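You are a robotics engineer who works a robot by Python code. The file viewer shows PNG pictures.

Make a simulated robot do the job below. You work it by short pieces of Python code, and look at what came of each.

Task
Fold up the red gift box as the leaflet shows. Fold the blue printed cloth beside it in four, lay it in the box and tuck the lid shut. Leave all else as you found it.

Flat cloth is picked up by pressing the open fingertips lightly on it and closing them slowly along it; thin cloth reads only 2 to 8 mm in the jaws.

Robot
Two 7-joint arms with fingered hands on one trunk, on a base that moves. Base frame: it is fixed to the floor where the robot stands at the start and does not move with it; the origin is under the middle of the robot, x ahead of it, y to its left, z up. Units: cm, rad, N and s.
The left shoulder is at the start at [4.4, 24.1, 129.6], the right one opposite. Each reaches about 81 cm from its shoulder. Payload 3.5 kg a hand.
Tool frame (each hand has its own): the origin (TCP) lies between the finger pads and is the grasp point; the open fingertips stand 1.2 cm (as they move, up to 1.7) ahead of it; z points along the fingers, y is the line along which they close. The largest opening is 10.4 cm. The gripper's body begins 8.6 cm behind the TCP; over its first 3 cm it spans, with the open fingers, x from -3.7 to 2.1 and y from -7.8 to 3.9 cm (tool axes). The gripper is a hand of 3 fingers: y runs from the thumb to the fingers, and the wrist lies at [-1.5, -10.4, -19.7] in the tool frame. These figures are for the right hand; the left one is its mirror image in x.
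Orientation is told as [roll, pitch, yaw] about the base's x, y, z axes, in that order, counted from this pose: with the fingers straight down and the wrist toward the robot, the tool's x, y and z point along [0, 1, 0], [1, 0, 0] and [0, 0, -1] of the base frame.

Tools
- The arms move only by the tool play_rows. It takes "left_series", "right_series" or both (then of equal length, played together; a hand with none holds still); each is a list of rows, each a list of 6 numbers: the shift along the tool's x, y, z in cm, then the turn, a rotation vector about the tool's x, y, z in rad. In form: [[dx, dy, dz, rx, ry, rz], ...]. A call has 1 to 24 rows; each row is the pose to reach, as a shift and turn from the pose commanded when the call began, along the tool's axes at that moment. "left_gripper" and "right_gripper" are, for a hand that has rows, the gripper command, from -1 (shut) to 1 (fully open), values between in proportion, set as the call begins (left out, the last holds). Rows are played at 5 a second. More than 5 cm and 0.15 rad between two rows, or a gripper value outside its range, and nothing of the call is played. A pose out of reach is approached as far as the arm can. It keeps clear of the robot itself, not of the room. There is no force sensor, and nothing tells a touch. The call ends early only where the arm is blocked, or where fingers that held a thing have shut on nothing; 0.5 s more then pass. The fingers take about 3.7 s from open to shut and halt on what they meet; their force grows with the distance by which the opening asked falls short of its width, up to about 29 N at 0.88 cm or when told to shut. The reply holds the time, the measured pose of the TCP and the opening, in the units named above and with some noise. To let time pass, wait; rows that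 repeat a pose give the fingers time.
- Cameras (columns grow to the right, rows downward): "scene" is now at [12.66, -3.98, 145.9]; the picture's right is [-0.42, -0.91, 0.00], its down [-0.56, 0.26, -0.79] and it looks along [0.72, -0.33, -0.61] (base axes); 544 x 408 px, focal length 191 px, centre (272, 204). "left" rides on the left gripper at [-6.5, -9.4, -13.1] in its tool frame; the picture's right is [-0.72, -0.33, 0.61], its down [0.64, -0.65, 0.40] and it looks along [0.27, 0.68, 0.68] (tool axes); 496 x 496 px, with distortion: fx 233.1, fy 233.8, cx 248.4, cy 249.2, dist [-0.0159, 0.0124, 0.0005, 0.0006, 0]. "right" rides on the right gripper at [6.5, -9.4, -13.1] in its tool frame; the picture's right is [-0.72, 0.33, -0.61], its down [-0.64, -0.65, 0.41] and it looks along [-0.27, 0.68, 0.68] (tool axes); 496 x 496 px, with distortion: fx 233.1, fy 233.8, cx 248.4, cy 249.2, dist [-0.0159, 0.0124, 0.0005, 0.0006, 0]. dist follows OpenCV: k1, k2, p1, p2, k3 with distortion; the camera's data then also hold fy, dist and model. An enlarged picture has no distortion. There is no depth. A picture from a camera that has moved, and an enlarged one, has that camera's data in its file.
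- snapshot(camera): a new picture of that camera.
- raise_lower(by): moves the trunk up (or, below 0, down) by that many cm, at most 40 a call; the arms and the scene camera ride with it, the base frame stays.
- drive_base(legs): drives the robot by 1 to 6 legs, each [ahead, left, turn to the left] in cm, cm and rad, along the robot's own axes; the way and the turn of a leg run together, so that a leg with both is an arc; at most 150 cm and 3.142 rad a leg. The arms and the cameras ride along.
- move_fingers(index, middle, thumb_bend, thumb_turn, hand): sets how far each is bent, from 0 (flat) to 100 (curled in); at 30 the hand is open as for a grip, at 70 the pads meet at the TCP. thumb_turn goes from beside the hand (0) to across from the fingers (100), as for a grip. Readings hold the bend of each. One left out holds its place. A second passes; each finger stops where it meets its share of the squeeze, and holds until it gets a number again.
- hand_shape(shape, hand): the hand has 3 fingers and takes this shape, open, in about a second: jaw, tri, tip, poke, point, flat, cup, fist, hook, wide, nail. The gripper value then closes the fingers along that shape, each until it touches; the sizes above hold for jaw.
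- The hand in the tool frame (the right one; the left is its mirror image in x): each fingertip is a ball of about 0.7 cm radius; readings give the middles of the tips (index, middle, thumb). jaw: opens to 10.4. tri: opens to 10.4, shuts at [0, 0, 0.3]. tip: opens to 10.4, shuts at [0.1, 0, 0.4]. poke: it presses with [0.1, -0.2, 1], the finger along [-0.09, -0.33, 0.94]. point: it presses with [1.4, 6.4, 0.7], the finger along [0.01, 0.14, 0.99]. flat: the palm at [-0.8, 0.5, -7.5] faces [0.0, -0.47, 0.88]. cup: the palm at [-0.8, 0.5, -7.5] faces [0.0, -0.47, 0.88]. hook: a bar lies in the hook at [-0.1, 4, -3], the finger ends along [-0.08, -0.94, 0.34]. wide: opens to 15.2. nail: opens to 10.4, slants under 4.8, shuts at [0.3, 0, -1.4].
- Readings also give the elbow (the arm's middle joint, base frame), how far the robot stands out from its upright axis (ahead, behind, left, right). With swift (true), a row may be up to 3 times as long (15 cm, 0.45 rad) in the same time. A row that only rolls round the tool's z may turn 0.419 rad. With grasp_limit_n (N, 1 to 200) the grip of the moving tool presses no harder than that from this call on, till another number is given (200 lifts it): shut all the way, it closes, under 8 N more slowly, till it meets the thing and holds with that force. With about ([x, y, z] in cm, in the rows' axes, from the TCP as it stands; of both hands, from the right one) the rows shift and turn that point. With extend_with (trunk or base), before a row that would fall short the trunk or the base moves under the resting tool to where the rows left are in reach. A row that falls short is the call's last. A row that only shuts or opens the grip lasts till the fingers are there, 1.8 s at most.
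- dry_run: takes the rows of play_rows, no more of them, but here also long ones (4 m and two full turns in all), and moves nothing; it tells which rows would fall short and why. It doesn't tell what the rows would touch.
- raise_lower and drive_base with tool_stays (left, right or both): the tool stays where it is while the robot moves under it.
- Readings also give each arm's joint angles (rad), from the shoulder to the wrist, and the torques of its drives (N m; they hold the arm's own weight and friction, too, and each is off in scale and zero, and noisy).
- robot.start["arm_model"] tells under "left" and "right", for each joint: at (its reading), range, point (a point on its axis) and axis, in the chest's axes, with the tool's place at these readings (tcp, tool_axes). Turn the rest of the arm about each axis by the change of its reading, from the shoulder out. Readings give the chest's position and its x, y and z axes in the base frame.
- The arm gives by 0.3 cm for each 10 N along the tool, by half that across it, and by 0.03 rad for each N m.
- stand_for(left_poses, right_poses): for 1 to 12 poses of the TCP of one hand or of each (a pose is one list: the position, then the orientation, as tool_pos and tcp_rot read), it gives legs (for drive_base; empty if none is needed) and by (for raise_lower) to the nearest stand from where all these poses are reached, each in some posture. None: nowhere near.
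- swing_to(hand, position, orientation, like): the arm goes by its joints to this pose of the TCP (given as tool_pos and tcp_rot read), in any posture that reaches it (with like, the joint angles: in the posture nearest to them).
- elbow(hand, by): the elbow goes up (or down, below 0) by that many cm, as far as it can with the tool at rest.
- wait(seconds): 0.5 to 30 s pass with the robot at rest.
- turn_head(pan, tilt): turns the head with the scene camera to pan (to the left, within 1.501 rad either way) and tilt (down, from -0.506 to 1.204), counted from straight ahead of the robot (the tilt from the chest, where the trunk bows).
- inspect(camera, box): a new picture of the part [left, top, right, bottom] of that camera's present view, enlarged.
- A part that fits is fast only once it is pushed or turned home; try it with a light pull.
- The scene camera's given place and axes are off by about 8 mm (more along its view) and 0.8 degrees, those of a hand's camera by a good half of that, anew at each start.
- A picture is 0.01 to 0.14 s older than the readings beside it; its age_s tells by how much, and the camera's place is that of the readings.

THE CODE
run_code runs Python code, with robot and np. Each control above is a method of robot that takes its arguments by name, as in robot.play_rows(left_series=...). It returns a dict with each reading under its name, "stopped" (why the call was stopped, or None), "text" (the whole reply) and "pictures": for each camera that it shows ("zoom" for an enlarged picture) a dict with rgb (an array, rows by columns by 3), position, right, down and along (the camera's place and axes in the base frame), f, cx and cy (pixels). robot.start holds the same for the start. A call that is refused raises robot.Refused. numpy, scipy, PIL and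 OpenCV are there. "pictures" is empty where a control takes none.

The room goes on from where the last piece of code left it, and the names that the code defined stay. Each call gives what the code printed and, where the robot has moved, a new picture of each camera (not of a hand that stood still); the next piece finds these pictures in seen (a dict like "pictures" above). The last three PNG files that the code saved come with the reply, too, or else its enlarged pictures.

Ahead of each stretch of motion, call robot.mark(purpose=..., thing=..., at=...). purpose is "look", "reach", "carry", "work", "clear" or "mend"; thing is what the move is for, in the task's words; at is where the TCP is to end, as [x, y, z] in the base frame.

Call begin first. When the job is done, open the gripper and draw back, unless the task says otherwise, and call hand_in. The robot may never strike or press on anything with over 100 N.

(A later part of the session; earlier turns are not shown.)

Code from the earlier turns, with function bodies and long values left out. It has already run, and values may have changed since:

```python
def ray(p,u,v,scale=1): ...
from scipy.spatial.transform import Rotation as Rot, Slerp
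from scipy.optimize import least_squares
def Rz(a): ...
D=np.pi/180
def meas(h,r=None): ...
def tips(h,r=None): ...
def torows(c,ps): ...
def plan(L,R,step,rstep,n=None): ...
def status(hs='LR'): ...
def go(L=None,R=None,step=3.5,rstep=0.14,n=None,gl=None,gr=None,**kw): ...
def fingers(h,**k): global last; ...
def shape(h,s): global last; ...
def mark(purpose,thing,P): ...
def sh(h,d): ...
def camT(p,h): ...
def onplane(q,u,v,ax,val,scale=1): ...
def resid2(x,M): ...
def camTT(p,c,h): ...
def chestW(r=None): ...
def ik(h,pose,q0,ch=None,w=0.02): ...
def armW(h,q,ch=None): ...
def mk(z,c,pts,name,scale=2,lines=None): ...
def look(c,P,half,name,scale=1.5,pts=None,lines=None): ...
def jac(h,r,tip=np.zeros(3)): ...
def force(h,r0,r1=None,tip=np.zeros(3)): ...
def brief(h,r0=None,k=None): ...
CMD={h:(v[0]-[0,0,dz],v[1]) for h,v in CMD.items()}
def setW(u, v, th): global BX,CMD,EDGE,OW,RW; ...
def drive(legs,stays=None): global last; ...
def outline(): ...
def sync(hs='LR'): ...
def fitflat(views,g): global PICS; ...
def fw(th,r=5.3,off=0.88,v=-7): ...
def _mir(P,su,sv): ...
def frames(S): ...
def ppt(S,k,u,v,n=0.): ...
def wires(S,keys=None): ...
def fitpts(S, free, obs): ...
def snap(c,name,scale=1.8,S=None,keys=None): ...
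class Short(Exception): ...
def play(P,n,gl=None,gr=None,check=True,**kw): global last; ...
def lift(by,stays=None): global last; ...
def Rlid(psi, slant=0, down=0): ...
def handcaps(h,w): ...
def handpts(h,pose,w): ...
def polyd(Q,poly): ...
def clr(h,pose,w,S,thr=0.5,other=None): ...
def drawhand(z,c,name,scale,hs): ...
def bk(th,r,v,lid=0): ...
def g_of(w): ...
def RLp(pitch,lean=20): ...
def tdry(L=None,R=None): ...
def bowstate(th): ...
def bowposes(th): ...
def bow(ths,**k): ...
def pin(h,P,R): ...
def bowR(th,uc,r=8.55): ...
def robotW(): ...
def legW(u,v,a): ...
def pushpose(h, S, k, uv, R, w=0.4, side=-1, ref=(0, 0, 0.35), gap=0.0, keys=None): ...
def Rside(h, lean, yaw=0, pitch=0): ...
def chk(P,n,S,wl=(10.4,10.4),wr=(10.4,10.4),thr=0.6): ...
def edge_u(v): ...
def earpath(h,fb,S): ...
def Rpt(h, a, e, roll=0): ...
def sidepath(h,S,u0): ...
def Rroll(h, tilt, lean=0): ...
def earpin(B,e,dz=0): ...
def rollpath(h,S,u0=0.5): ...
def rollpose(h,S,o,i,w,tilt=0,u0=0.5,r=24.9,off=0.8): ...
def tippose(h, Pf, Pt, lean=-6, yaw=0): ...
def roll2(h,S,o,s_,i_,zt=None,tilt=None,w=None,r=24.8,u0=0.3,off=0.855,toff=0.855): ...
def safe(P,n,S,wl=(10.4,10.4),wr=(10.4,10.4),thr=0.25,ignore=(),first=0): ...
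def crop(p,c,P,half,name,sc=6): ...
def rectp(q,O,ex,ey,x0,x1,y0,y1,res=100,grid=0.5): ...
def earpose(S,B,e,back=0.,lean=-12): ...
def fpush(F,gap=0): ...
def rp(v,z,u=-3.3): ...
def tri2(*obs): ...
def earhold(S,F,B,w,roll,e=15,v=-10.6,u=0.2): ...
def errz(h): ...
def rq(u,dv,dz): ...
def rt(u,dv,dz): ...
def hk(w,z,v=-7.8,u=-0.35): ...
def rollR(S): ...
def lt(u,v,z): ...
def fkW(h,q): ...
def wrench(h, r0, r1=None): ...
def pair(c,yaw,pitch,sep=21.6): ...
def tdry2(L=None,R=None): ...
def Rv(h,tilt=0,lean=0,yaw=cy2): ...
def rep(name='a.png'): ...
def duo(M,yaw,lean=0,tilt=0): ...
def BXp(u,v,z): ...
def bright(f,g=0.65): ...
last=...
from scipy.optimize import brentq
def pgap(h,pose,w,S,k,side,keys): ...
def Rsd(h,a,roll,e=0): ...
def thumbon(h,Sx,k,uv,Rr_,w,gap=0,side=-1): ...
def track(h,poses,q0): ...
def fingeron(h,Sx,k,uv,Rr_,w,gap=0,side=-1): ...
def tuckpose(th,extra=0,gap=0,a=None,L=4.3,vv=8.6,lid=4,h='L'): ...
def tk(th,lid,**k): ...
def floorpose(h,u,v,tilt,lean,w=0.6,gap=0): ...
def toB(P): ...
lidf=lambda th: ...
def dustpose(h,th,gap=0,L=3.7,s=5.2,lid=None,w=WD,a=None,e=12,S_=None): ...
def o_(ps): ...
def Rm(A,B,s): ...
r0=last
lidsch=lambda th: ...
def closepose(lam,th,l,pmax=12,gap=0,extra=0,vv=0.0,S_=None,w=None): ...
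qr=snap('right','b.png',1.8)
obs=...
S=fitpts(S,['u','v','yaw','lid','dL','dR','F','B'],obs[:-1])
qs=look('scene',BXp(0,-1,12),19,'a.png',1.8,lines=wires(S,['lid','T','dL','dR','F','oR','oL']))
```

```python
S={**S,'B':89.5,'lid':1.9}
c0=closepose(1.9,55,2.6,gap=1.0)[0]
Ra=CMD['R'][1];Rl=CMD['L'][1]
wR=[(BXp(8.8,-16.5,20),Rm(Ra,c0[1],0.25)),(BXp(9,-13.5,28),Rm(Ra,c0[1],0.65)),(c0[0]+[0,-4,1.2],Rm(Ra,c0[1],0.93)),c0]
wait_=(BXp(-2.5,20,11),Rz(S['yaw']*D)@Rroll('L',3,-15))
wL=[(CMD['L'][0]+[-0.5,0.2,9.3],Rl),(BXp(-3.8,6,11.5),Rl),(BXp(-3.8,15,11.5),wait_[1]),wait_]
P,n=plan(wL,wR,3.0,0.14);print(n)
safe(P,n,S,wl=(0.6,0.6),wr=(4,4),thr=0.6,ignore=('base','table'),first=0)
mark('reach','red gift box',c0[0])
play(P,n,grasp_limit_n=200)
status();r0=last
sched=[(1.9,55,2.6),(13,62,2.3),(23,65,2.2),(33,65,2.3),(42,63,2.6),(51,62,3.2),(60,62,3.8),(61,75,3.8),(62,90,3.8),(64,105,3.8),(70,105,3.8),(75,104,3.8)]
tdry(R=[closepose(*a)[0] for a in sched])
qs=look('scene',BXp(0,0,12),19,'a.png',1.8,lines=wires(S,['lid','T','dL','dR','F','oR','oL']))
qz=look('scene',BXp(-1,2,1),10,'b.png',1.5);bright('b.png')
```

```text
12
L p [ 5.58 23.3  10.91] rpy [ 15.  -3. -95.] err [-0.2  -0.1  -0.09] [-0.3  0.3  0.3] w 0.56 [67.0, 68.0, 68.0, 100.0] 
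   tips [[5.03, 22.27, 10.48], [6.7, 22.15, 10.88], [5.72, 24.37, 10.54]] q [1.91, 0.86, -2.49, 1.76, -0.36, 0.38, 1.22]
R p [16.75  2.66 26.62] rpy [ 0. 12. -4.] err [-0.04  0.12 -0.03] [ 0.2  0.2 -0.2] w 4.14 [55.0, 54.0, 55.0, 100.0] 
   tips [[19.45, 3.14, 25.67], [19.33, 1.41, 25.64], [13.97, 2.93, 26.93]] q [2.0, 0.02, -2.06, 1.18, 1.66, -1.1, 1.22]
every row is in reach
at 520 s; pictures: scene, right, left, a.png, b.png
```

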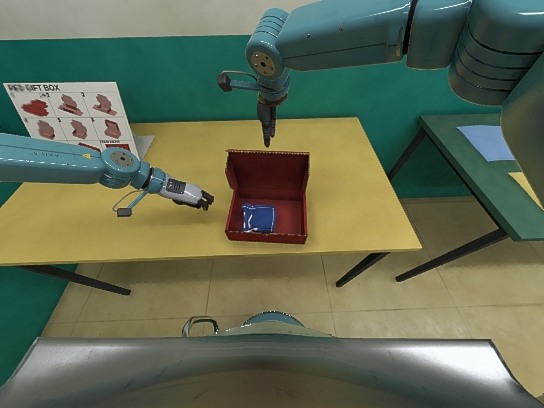

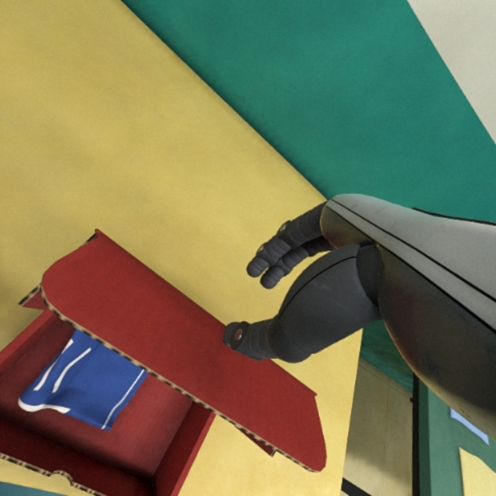

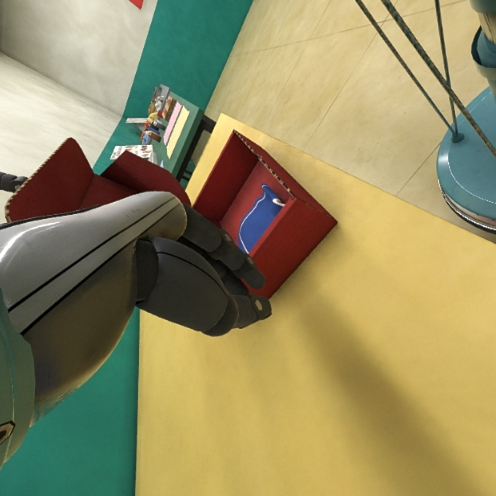

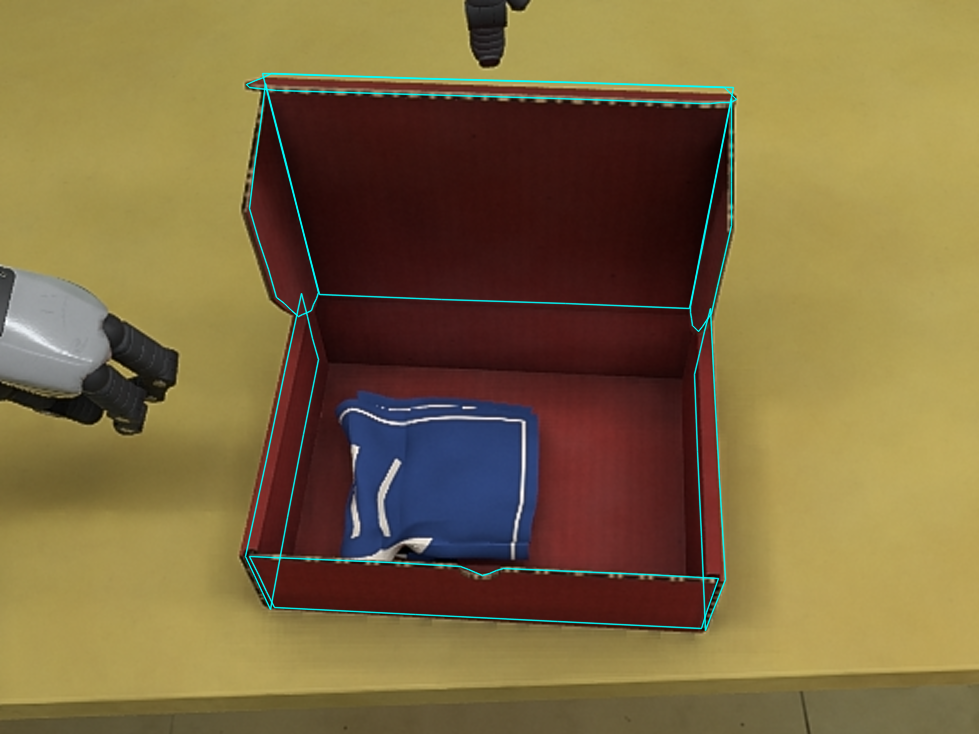

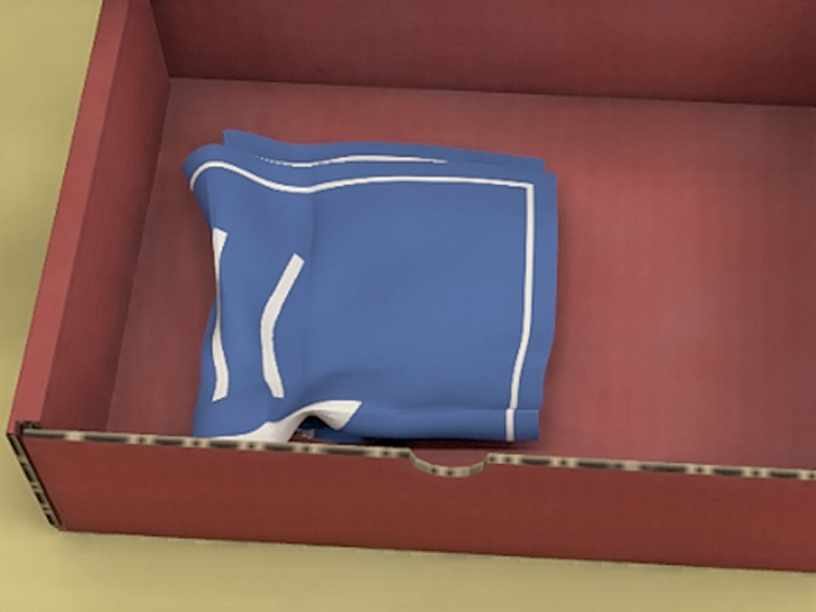

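```python
W_=[closepose(*a)[0] for a in sched[:5]]
mark('work','red gift box',W_[-1][0])
go(R=W_,n=12)
brief('R',r0)
Sx=closepose(*sched[4])[2]
qs=look('scene',BXp(0,0,10),17,'a.png',1.8,lines=wires(Sx,['lid','T','F']))
ql=look('left',BXp(3,8,8),11,'b.png',1.5);bright('b.png')
```

```text
R err [-0.05  0.1   0.09] [0.1 0.1 0.2] tips [[7.01, 4.04, 18.73], [6.91, 2.31, 18.7], [1.53, 3.8, 19.97]] [55.0, 54.0, 54.0, 100.0] F [-0.7  0.2  4.5]
at 523 s; pictures: scene, right, a.png, b.png
```

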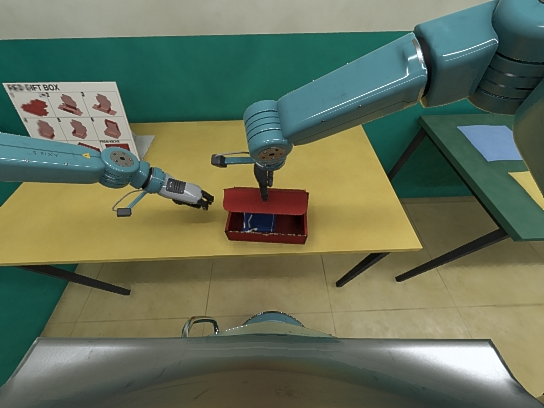

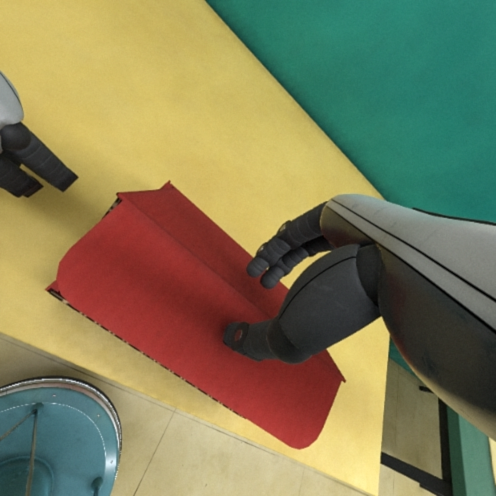

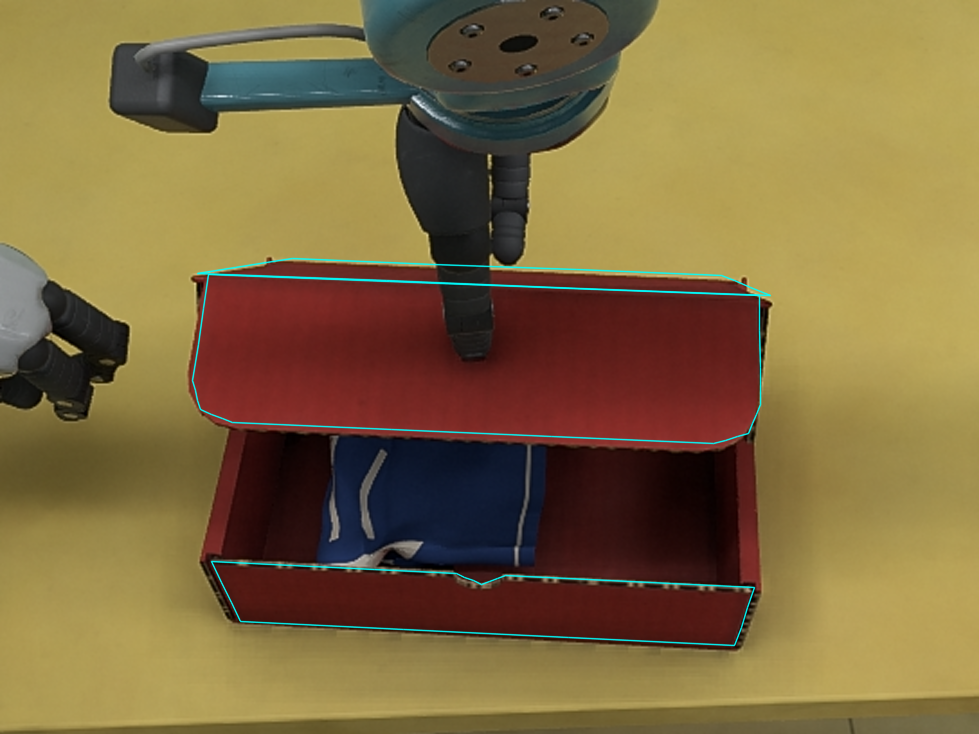

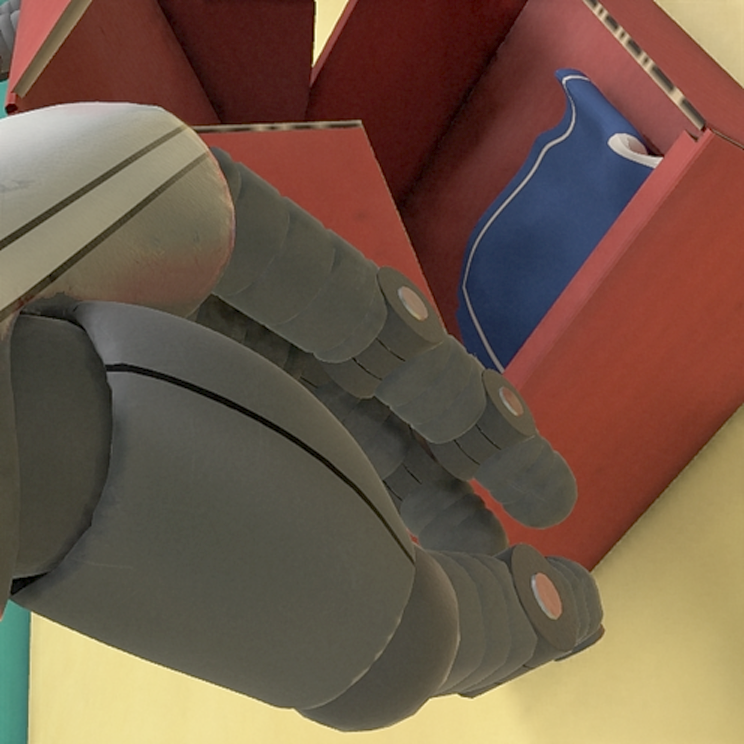

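```python
W_=[closepose(*a)[0] for a in sched[5:7]]
mark('work','red gift box',W_[-1][0])
go(R=W_,n=7)
brief('R',r0)
Sx=closepose(*sched[6])[2]
qs=look('scene',BXp(0,0,8),17,'a.png',1.8,lines=wires(Sx,['lid','T','F']))
ql=look('left',BXp(0,8,8),11,'b.png',1.5);bright('b.png')
qr=snap('right','c.png',1.6,Sx,['lid','T','F'])
```

```text
R err [-0.05  0.08  0.15] [0.1 0.2 0.2] tips [[2.66, 4.34, 15.77], [2.56, 2.6, 15.75], [-2.82, 4.1, 14.49]] [55.0, 54.0, 54.0, 100.0] F [ 4.5  1.4 -5.1]
at 524 s; pictures: scene, right, a.png, b.png, c.png
```

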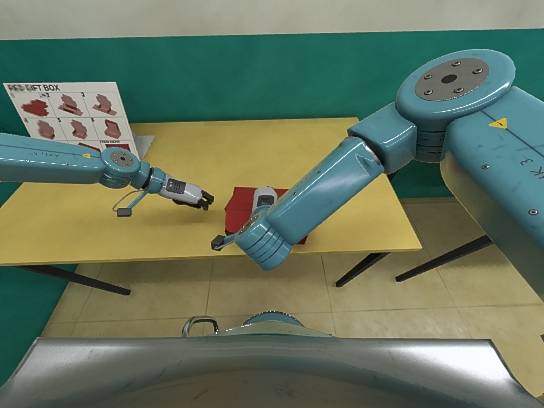

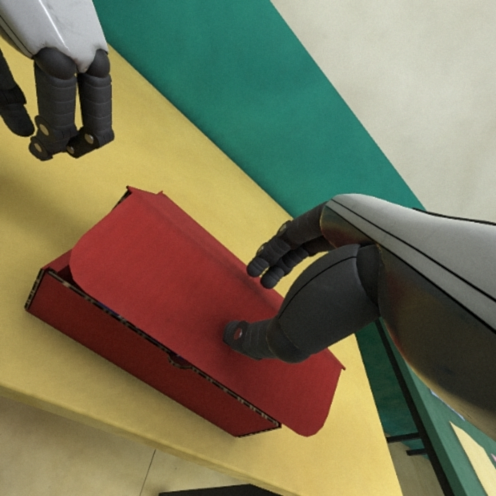

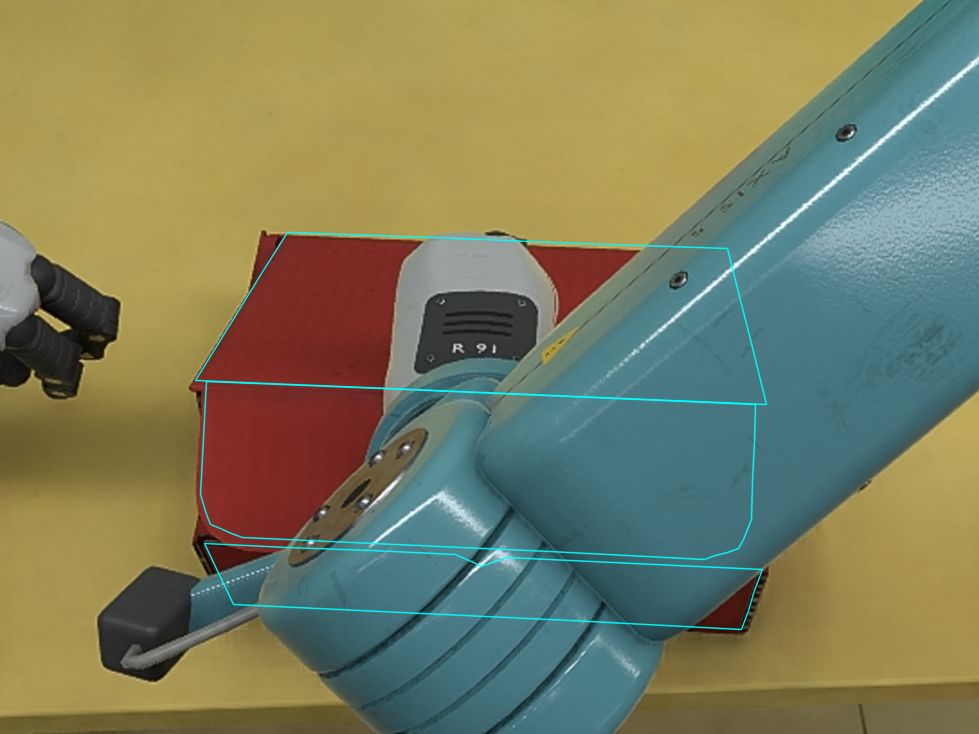

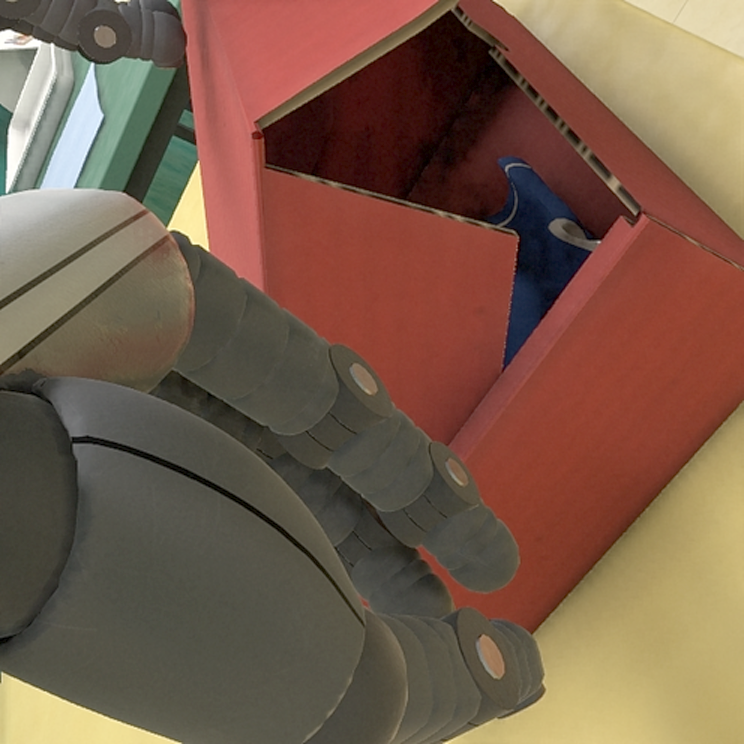

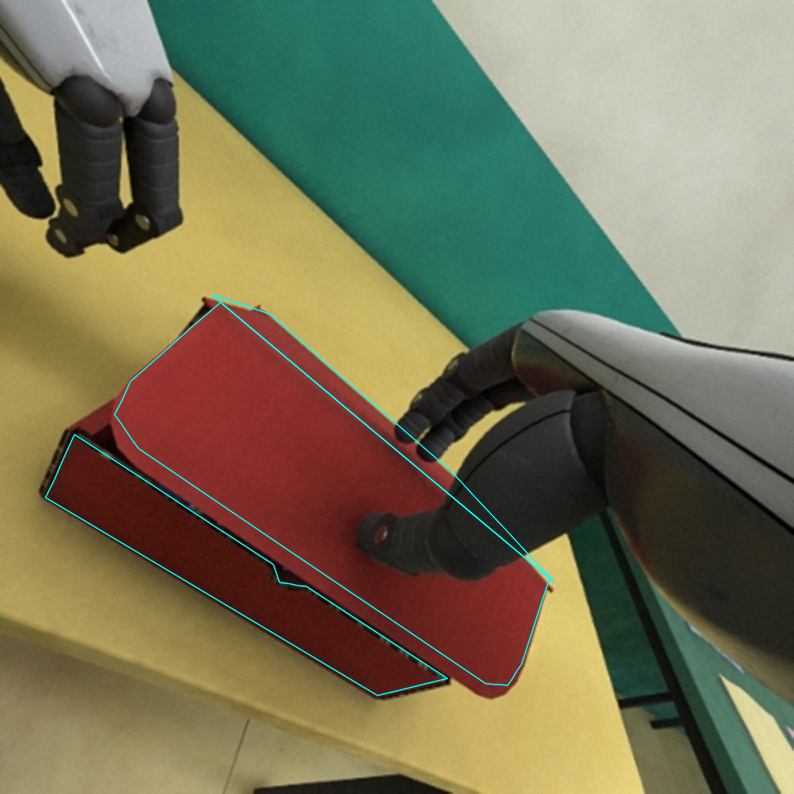

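```python
S={**S,'lid':60.5,'T':64}
WS=8.5
def stoppose(lean=-12,z=4.6,v=0.0,gap=0.05,S_=None):
    S_=S_ or S
    def mk_(yaw):
        Rr_=Rz((S_['yaw']+yaw)*D)@Rroll('L',0,lean);p=BXp(11,v,z);eu_=Rz(S_['yaw']*D)[:,0]
        for _ in range(5):
            p=p+eu_*(gap-min(pgap('L',(p,Rr_),WS,S_,'B',-1,('i','m')),3))
        return (p,Rr_)
    y=brentq(lambda y: pgap('L',mk_(y),WS,S_,'B',-1,('t',))-gap,-12,12);return mk_(y),y
SPo,y_=stoppose();print(toB(SPo[0]),y_,clr('L',SPo,WS,S,1.5,('R',meas('R'),4)))
eu_=Rz(S['yaw']*D)[:,0]
wL=[(BXp(6,19,11.5),Rm(CMD['L'][1],SPo[1],0.5)),(BXp(10.8,11,11.0),SPo[1]),(SPo[0]+eu_*0.9+[0,1.5,4.5],SPo[1]),(SPo[0]+eu_*0.7+[0,0,0.3],SPo[1]),(SPo[0]+eu_*0.1,SPo[1])]
P,n=plan(wL,None,3.0,0.14);print(n)
try: safe(P,n,S,wl=(0.6,WS),wr=(4,4),thr=0.6)
except Short as e: print(e)
tdry(L=wL)
```

```text
[10.68  0.    4.6 ] 4.0083465070025674 {'B:i1': 0.2, 'B:i2': 0.0, 'B:i3': 0.5, 'B:t1': 1.0, 'B:t2': 0.0, 'B:t3': 0.3, 'lid:i1': 0.2, 'lid:i2': 0.0, 'lid:i3': 1.1, 'lid:t1': 0.9, 'lid:t2': 0.0, 'lid:t3': 0.3}
11
10 L [17.6  2.5  4.6] {'B:i1': 0.2, 'B:i2': 0.1, 'B:i3': 0.6, 'B:t2': 0.2, 'B:t3': 0.5, 'lid:i1': 0.2, 'lid:i2': 0.1, 'lid:t2': 0.2, 'lid:t3': 0.5} R [-0.2  3.9 15.5] {}
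clearance
every row is in reach
at 524 s; pictures: scene
```

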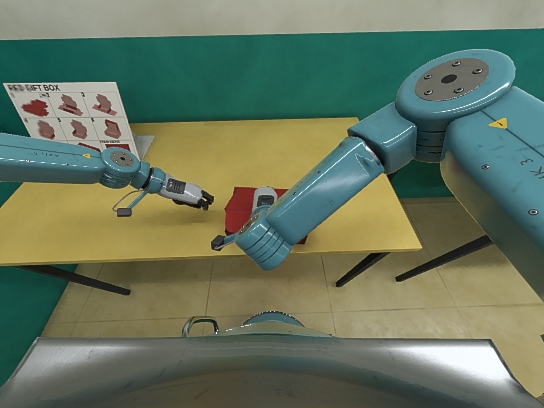

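```python
mark('reach','red gift box',SPo[0])
play(P,n,gl=g_of(WS))
status('L');r0=last
qs=look('scene',BXp(4,0,8),15,'a.png',1.6,lines=wires(S,['lid','T','F']))
ql=snap('left','b.png',1.6,S,['lid','B','oL'])
```

```text
L p [17.37  2.34  4.57] rpy [ 12.  -0. -90.] err [-0.2  -0.15 -0.03] [-0.4  0.2  0.2] w 8.6 [37.0, 37.0, 36.0, 98.0] 
   tips [[16.88, -2.69, 4.07], [18.49, -2.64, 4.4], [17.43, 7.51, 4.2]] q [1.46, 0.09, -2.14, 0.8, -0.55, 0.55, 1.66]
at 527 s; pictures: scene, left, a.png, b.png
```

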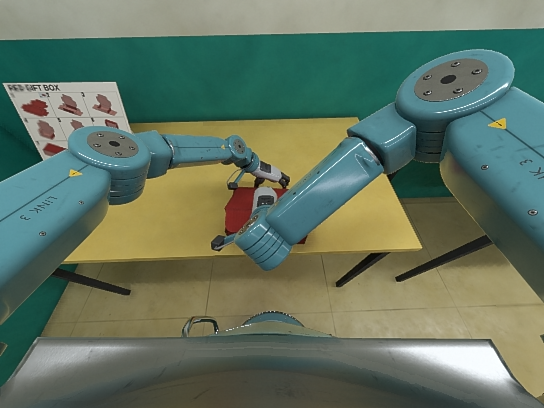

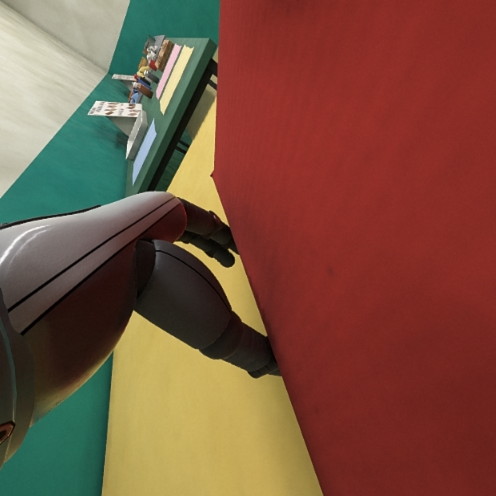

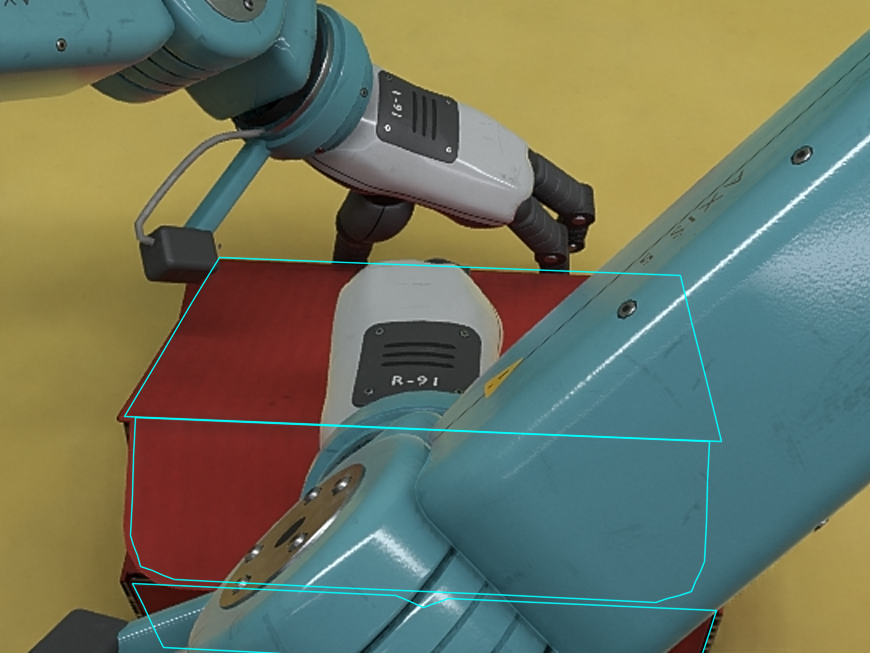

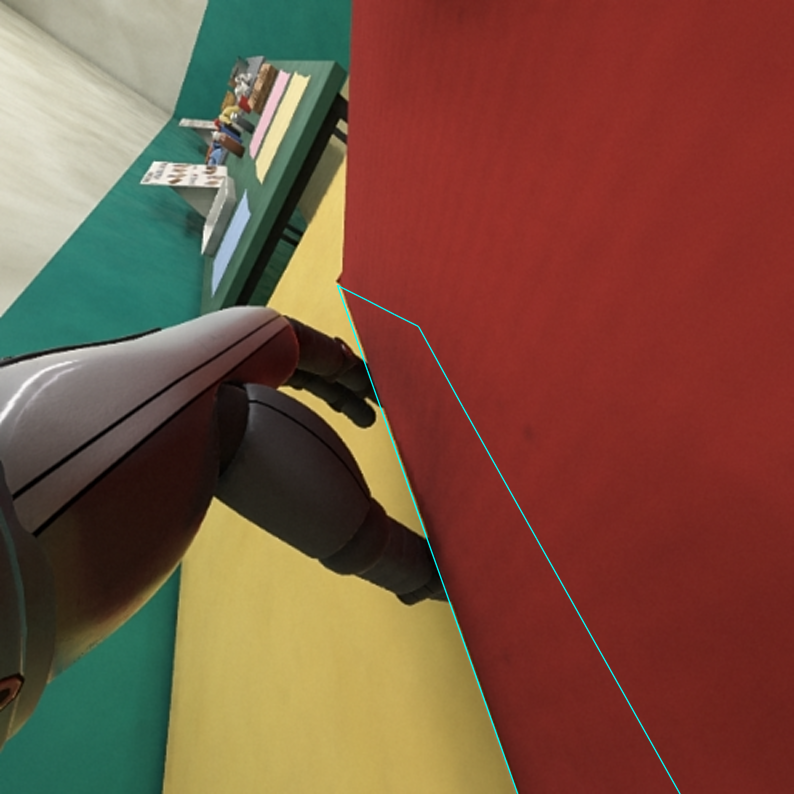

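```python
sc=[(61,76,3.8),(62,90,3.8),(63.5,106,3.8)]
W_=[closepose(*a)[0] for a in sc]
mark('work','red gift box',W_[-1][0])
go(R=W_,n=7)
brief('R',r0);brief('L',r0)
Sx=closepose(*sc[-1])[2]
qs=look('scene',BXp(-2,0,8),15,'a.png',1.5,lines=wires(Sx,['lid','T','F']))
qr=snap('right','c.png',1.8,Sx,['lid','T','F']);qz=look('right',BXp(-8,6,8),6,'b.png',1.6);bright('b.png')
```

```text
R err [-0.22  0.08  0.16] [0.1 0.4 0.3] tips [[3.4, 4.27, 14.25], [3.31, 2.54, 14.24], [-1.51, 3.95, 11.1]] [55.0, 54.0, 54.0, 100.0] F [-0.5 -0.  -0.7]
L err [-0.05 -0.08  0.02] [-0.4  0.2  0.2] tips [[17.06, -2.49, 4.2], [18.64, -2.57, 4.45], [17.6, 7.4, 4.37]] [38.0, 37.0, 40.0, 99.0] F [2.9 1.  1.4]
at 529 s; pictures: scene, right, left, a.png, c.png, b.png
```

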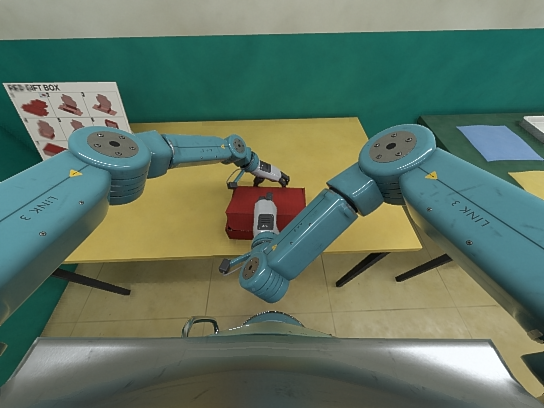

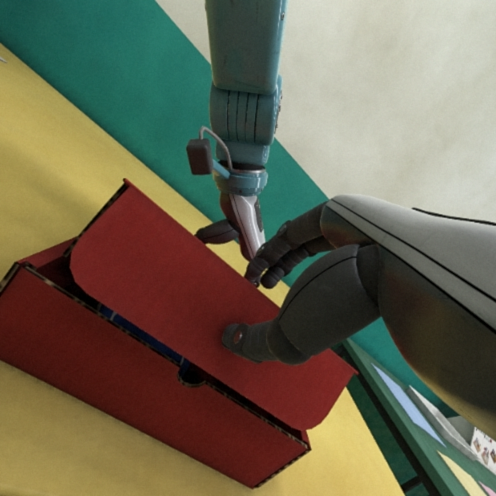

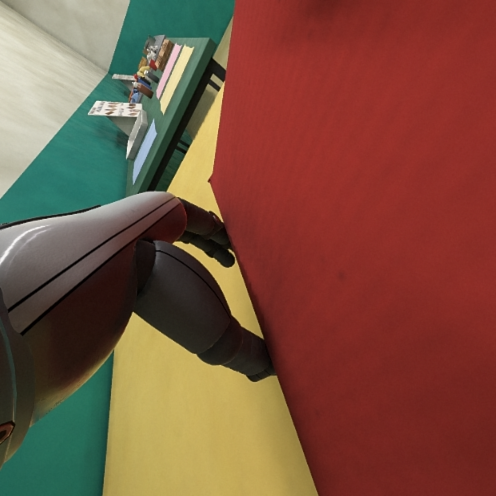

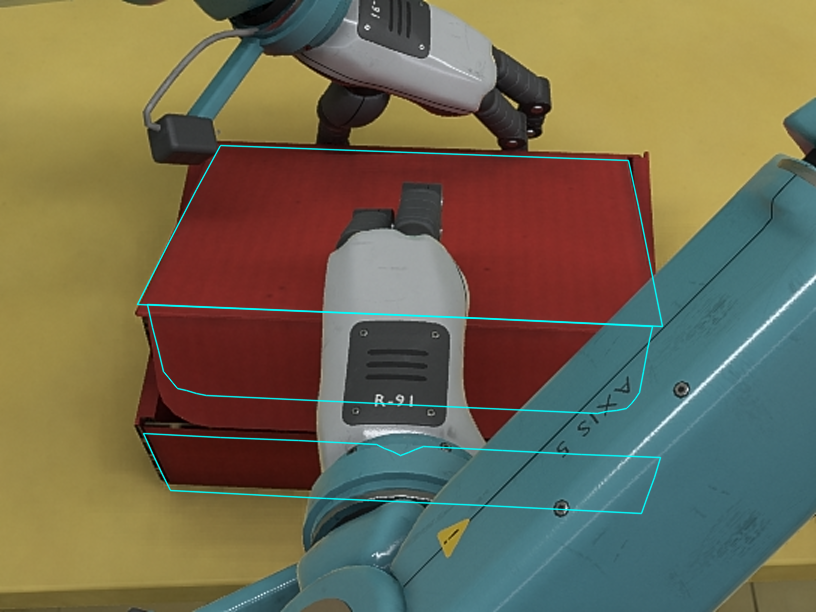

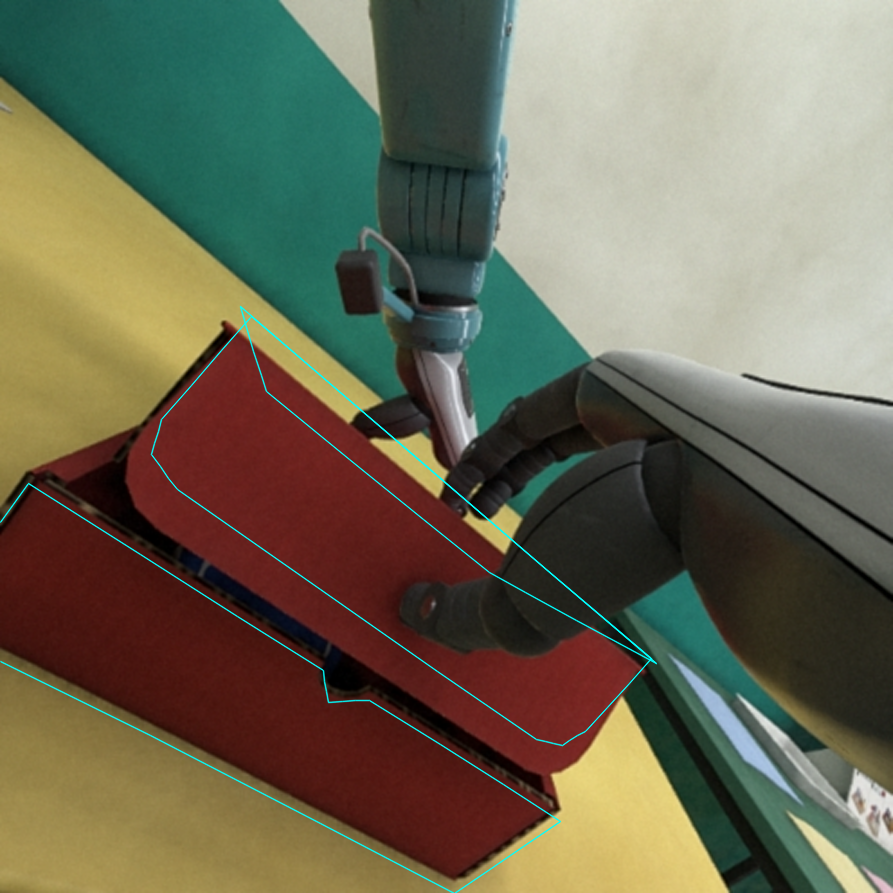

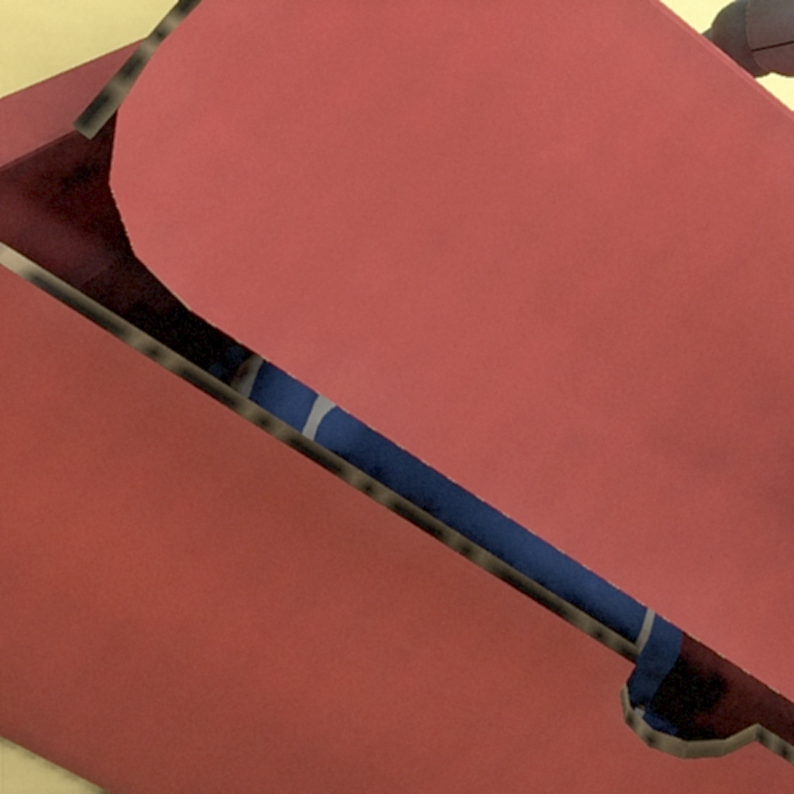

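```python
def fitmix(S0,free,pts,lines):
    def res(x):
        Sx={**S0,**dict(zip(free,x))};r=[]
        for q_,sc_,px,k,u,v,n_ in pts:
            o,d=ray(q_,px[0],px[1],sc_);d=d/np.linalg.norm(d);e=ppt(Sx,k,u,v,n_)-o;r+=list(e-d*(e@d))
        for q_,sc_,px,k,a,b,n_ in lines:
            o,d=ray(q_,px[0],px[1],sc_);A=ppt(Sx,k,*a,n_);B=ppt(Sx,k,*b,n_);m=np.cross(d,B-A);r.append((A-o)@m/np.linalg.norm(m))
        return np.array(r)
    s=least_squares(res,[S0[k] for k in free]);print({k:round(v,2) for k,v in zip(free,s.x)},np.abs(s.fun).max().round(2));return {**S0,**dict(zip(free,s.x))}
pts=[(qr,1.8,(225,324),'lid',32.68,11.3,-0.13),(qr,1.8,(27,478),'F',-15.5,12.1,-0.13),(qr,1.8,(556,808),'F',-15.5,-12.1,-0.13),(qs,1.5,(137,313),'lid',32.68,11.3,-0.13),(qs,1.5,(139,425),'F',-15.5,12.1,0),(qs,1.5,(648,153),'B',15.5,-12.1,0)]
lines=[(qz,1.6,(450,478),'T',(38.6,-9),(38.6,9),-0.13),(qs,1.5,(300,428),'T',(38.6,-9),(38.6,9),-0.13),(qz,1.6,(450,528),'F',(-15.5,-9),(-15.5,9),0),(qs,1.5,(300,433),'F',(-15.5,-9),(-15.5,9),0)]
Sf=fitmix(Sx,['u','v','yaw','lid','T'],pts,lines)
def rel(Sx): 
    Rf_,of_=frames(Sx)['F'];return ((ppt(Sx,'T',38.6,0,-0.135)-of_)@Rf_-[-15.5,0,0.135]).round(2)
print('tip rel. wall top (below, v, inside)',rel(Sf),clr('R',meas('R'),4.05,Sf,1.2))
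for lam in (68,70,72): print(lam,rel({**Sf,'lid':lam}))
```

```text
{'u': np.float64(7.28), 'v': np.float64(3.28), 'yaw': np.float64(-4.21), 'lid': np.float64(67.0), 'T': np.float64(91.67)} 0.2
tip rel. wall top (below, v, inside) [-1.24  0.   -0.58] {'lid:i3': 0.7, 'lid:m3': 0.7, 'T:t3': -0.1}
68 [-0.93 -0.   -0.6 ]
70 [-0.3  -0.   -0.63]
72 [ 0.33  0.   -0.64]
at 529 s; pictures: none, as the robot has not moved
```

```python
Rt_,ot_=frames(Sf)['T'];print(((tips('R')[2]-ot_)@Rt_).round(2))
lv=((tips('R')[2]-ot_)@Rt_)[0]-32.55
S={**Sf,'u':Sf['u']+0.15}
ps,p_,Sx=closepose(66,107,lv,gap=-0.15,S_=S);print(lv,p_,toB(ps[0]),toB(CMD['R'][0]),rel(Sx))
ps=(ps[0]+[0.2,-0.05,-0.1],ps[1])
mark('work','red gift box',ps[0])
go(R=[ps],n=4)
brief('R',r0);brief('L',r0)
qs=look('scene',BXp(-4,4,8),10,'a.png',1.5,lines=wires(Sx,['lid','T','F']))
qr=snap('right','c.png',1.8,Sx,['lid','T','F']);qz=look('right',BXp(-8,6,8),6,'b.png',1.6);bright('b.png')
```

```text
[35.71  0.02 -0.83]
3.163195978249334 -24.1897391491126 [-5.44 -0.   12.38] [-6.42 -0.07 12.89] [-1.07 -0.    0.99]
R err [-0.32  0.14  0.11] [0.  0.2 0.4] tips [[4.63, 4.27, 13.19], [4.54, 2.54, 13.18], [-0.65, 3.93, 10.87]] [55.0, 54.0, 53.0, 100.0] F [-2.5 -0.6 -1.5]
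L err [ 0.01 -0.05  0.07] [-0.4  0.2  0.1] tips [[17.13, -2.32, 4.23], [18.69, -2.22, 4.53], [17.82, 7.01, 4.29]] [39.0, 39.0, 39.0, 100.0] F [4.1 1.1 1.3]
at 531 s; pictures: scene, right, a.png, c.png, b.png
```

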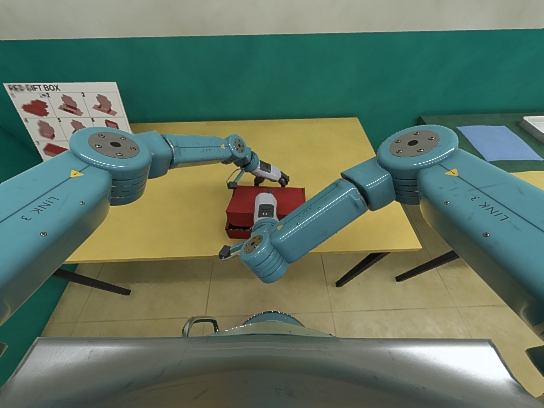

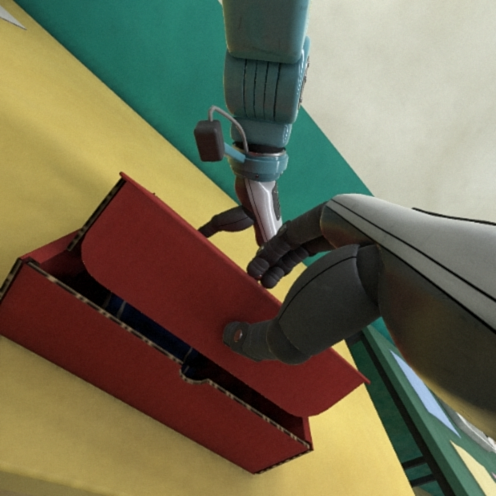

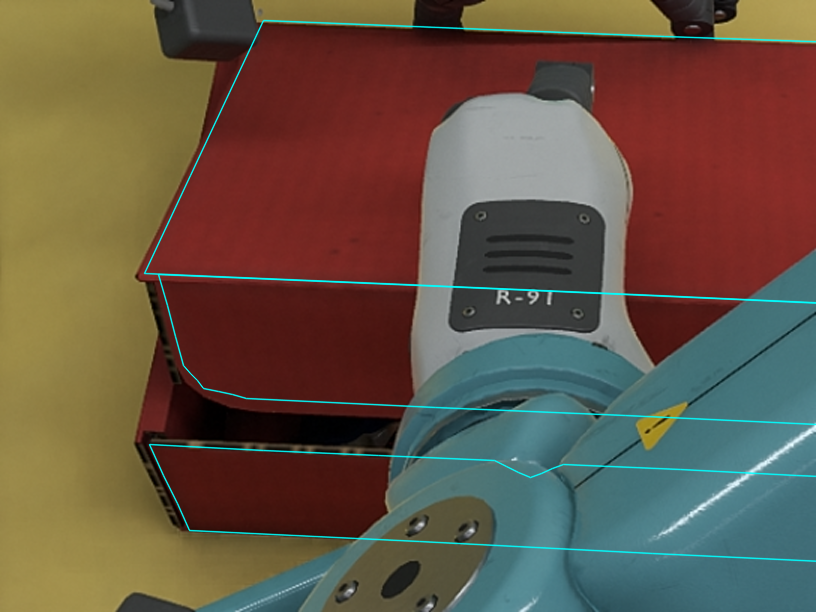

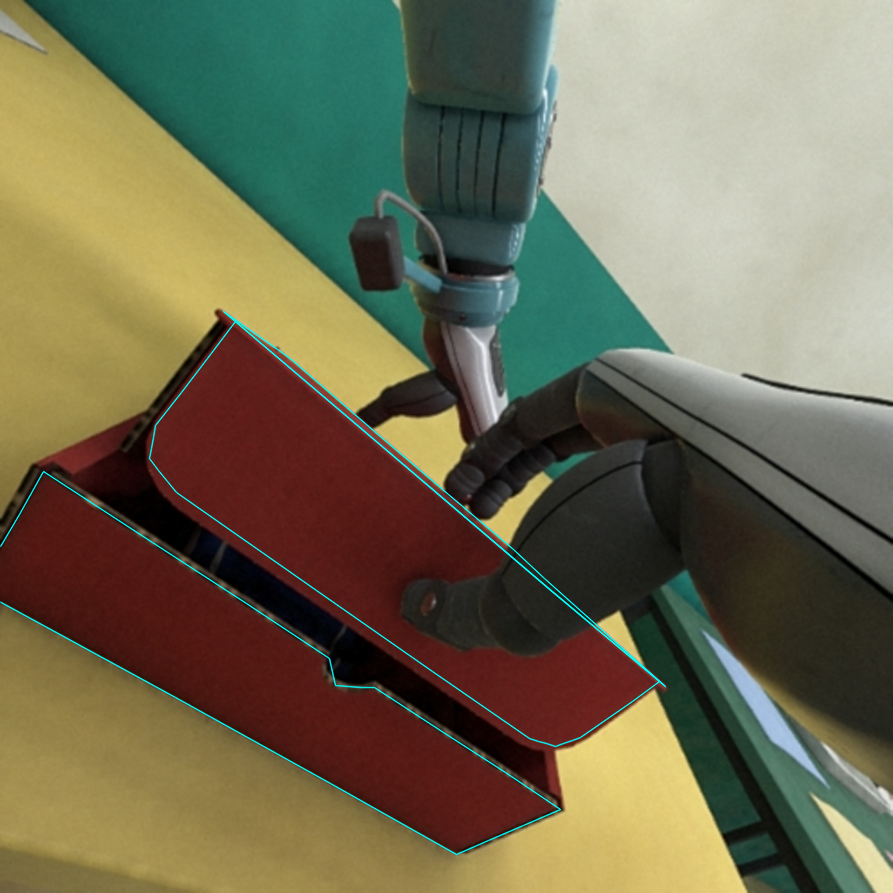

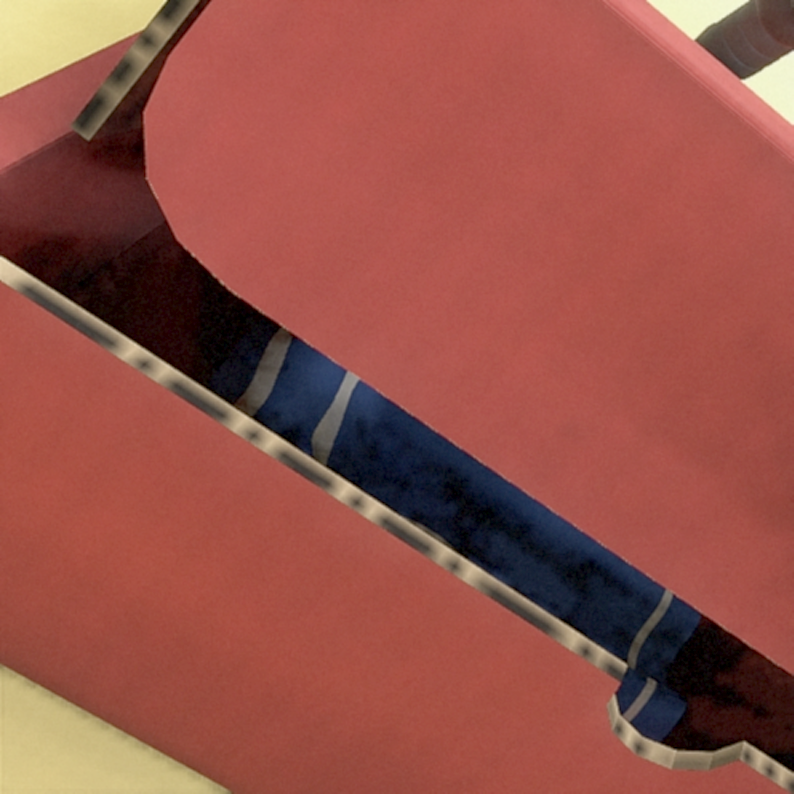

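```python
def about_hinge(ps,deg,S_=None):
    S_=S_ or S;o=ppt(S_,'lid',15.5,0);ax=Rz(S_['yaw']*D)[:,1];Rq_=Rot.from_rotvec(-ax*deg*D).as_matrix()
    return (o+Rq_@(ps[0]-o),Rq_@ps[1])
W_=[about_hinge(CMD['R'],d) for d in (4.5,8.8)]
Sx={**S,'lid':75,'T':105};print(rel(Sx),clr('R',W_[-1],4.05,Sx,1.0))
mark('work','red gift box',W_[-1][0])
go(R=W_,n=5)
brief('R',r0);brief('L',r0)
qs=look('scene',BXp(-2,0,8),15,'a.png',1.5)
qr=snap('right','c.png',1.8,Sx,['lid','T','F'])
```

```text
[ 1.5  -0.    0.78] {'lid:i3': 0.0, 'lid:m3': 0.0, 'T:t2': 0.9, 'T:t3': -0.5}
R err [-0.26  0.1   0.08] [-0.2  0.5  0.4] tips [[3.89, 4.29, 11.34], [3.8, 2.55, 11.35], [-0.79, 3.88, 8.45]] [55.0, 54.0, 55.0, 100.0] F [ 0.3  0.4 -2.9]
L err [ 0.04 -0.07  0.06] [-0.4  0.2  0.2] tips [[17.07, -2.37, 4.13], [18.66, -2.51, 4.51], [17.98, 7.25, 4.4]] [38.0, 38.0, 38.0, 100.0] F [4.7 0.3 1.8]
at 532 s; pictures: scene, right, a.png, c.png
```

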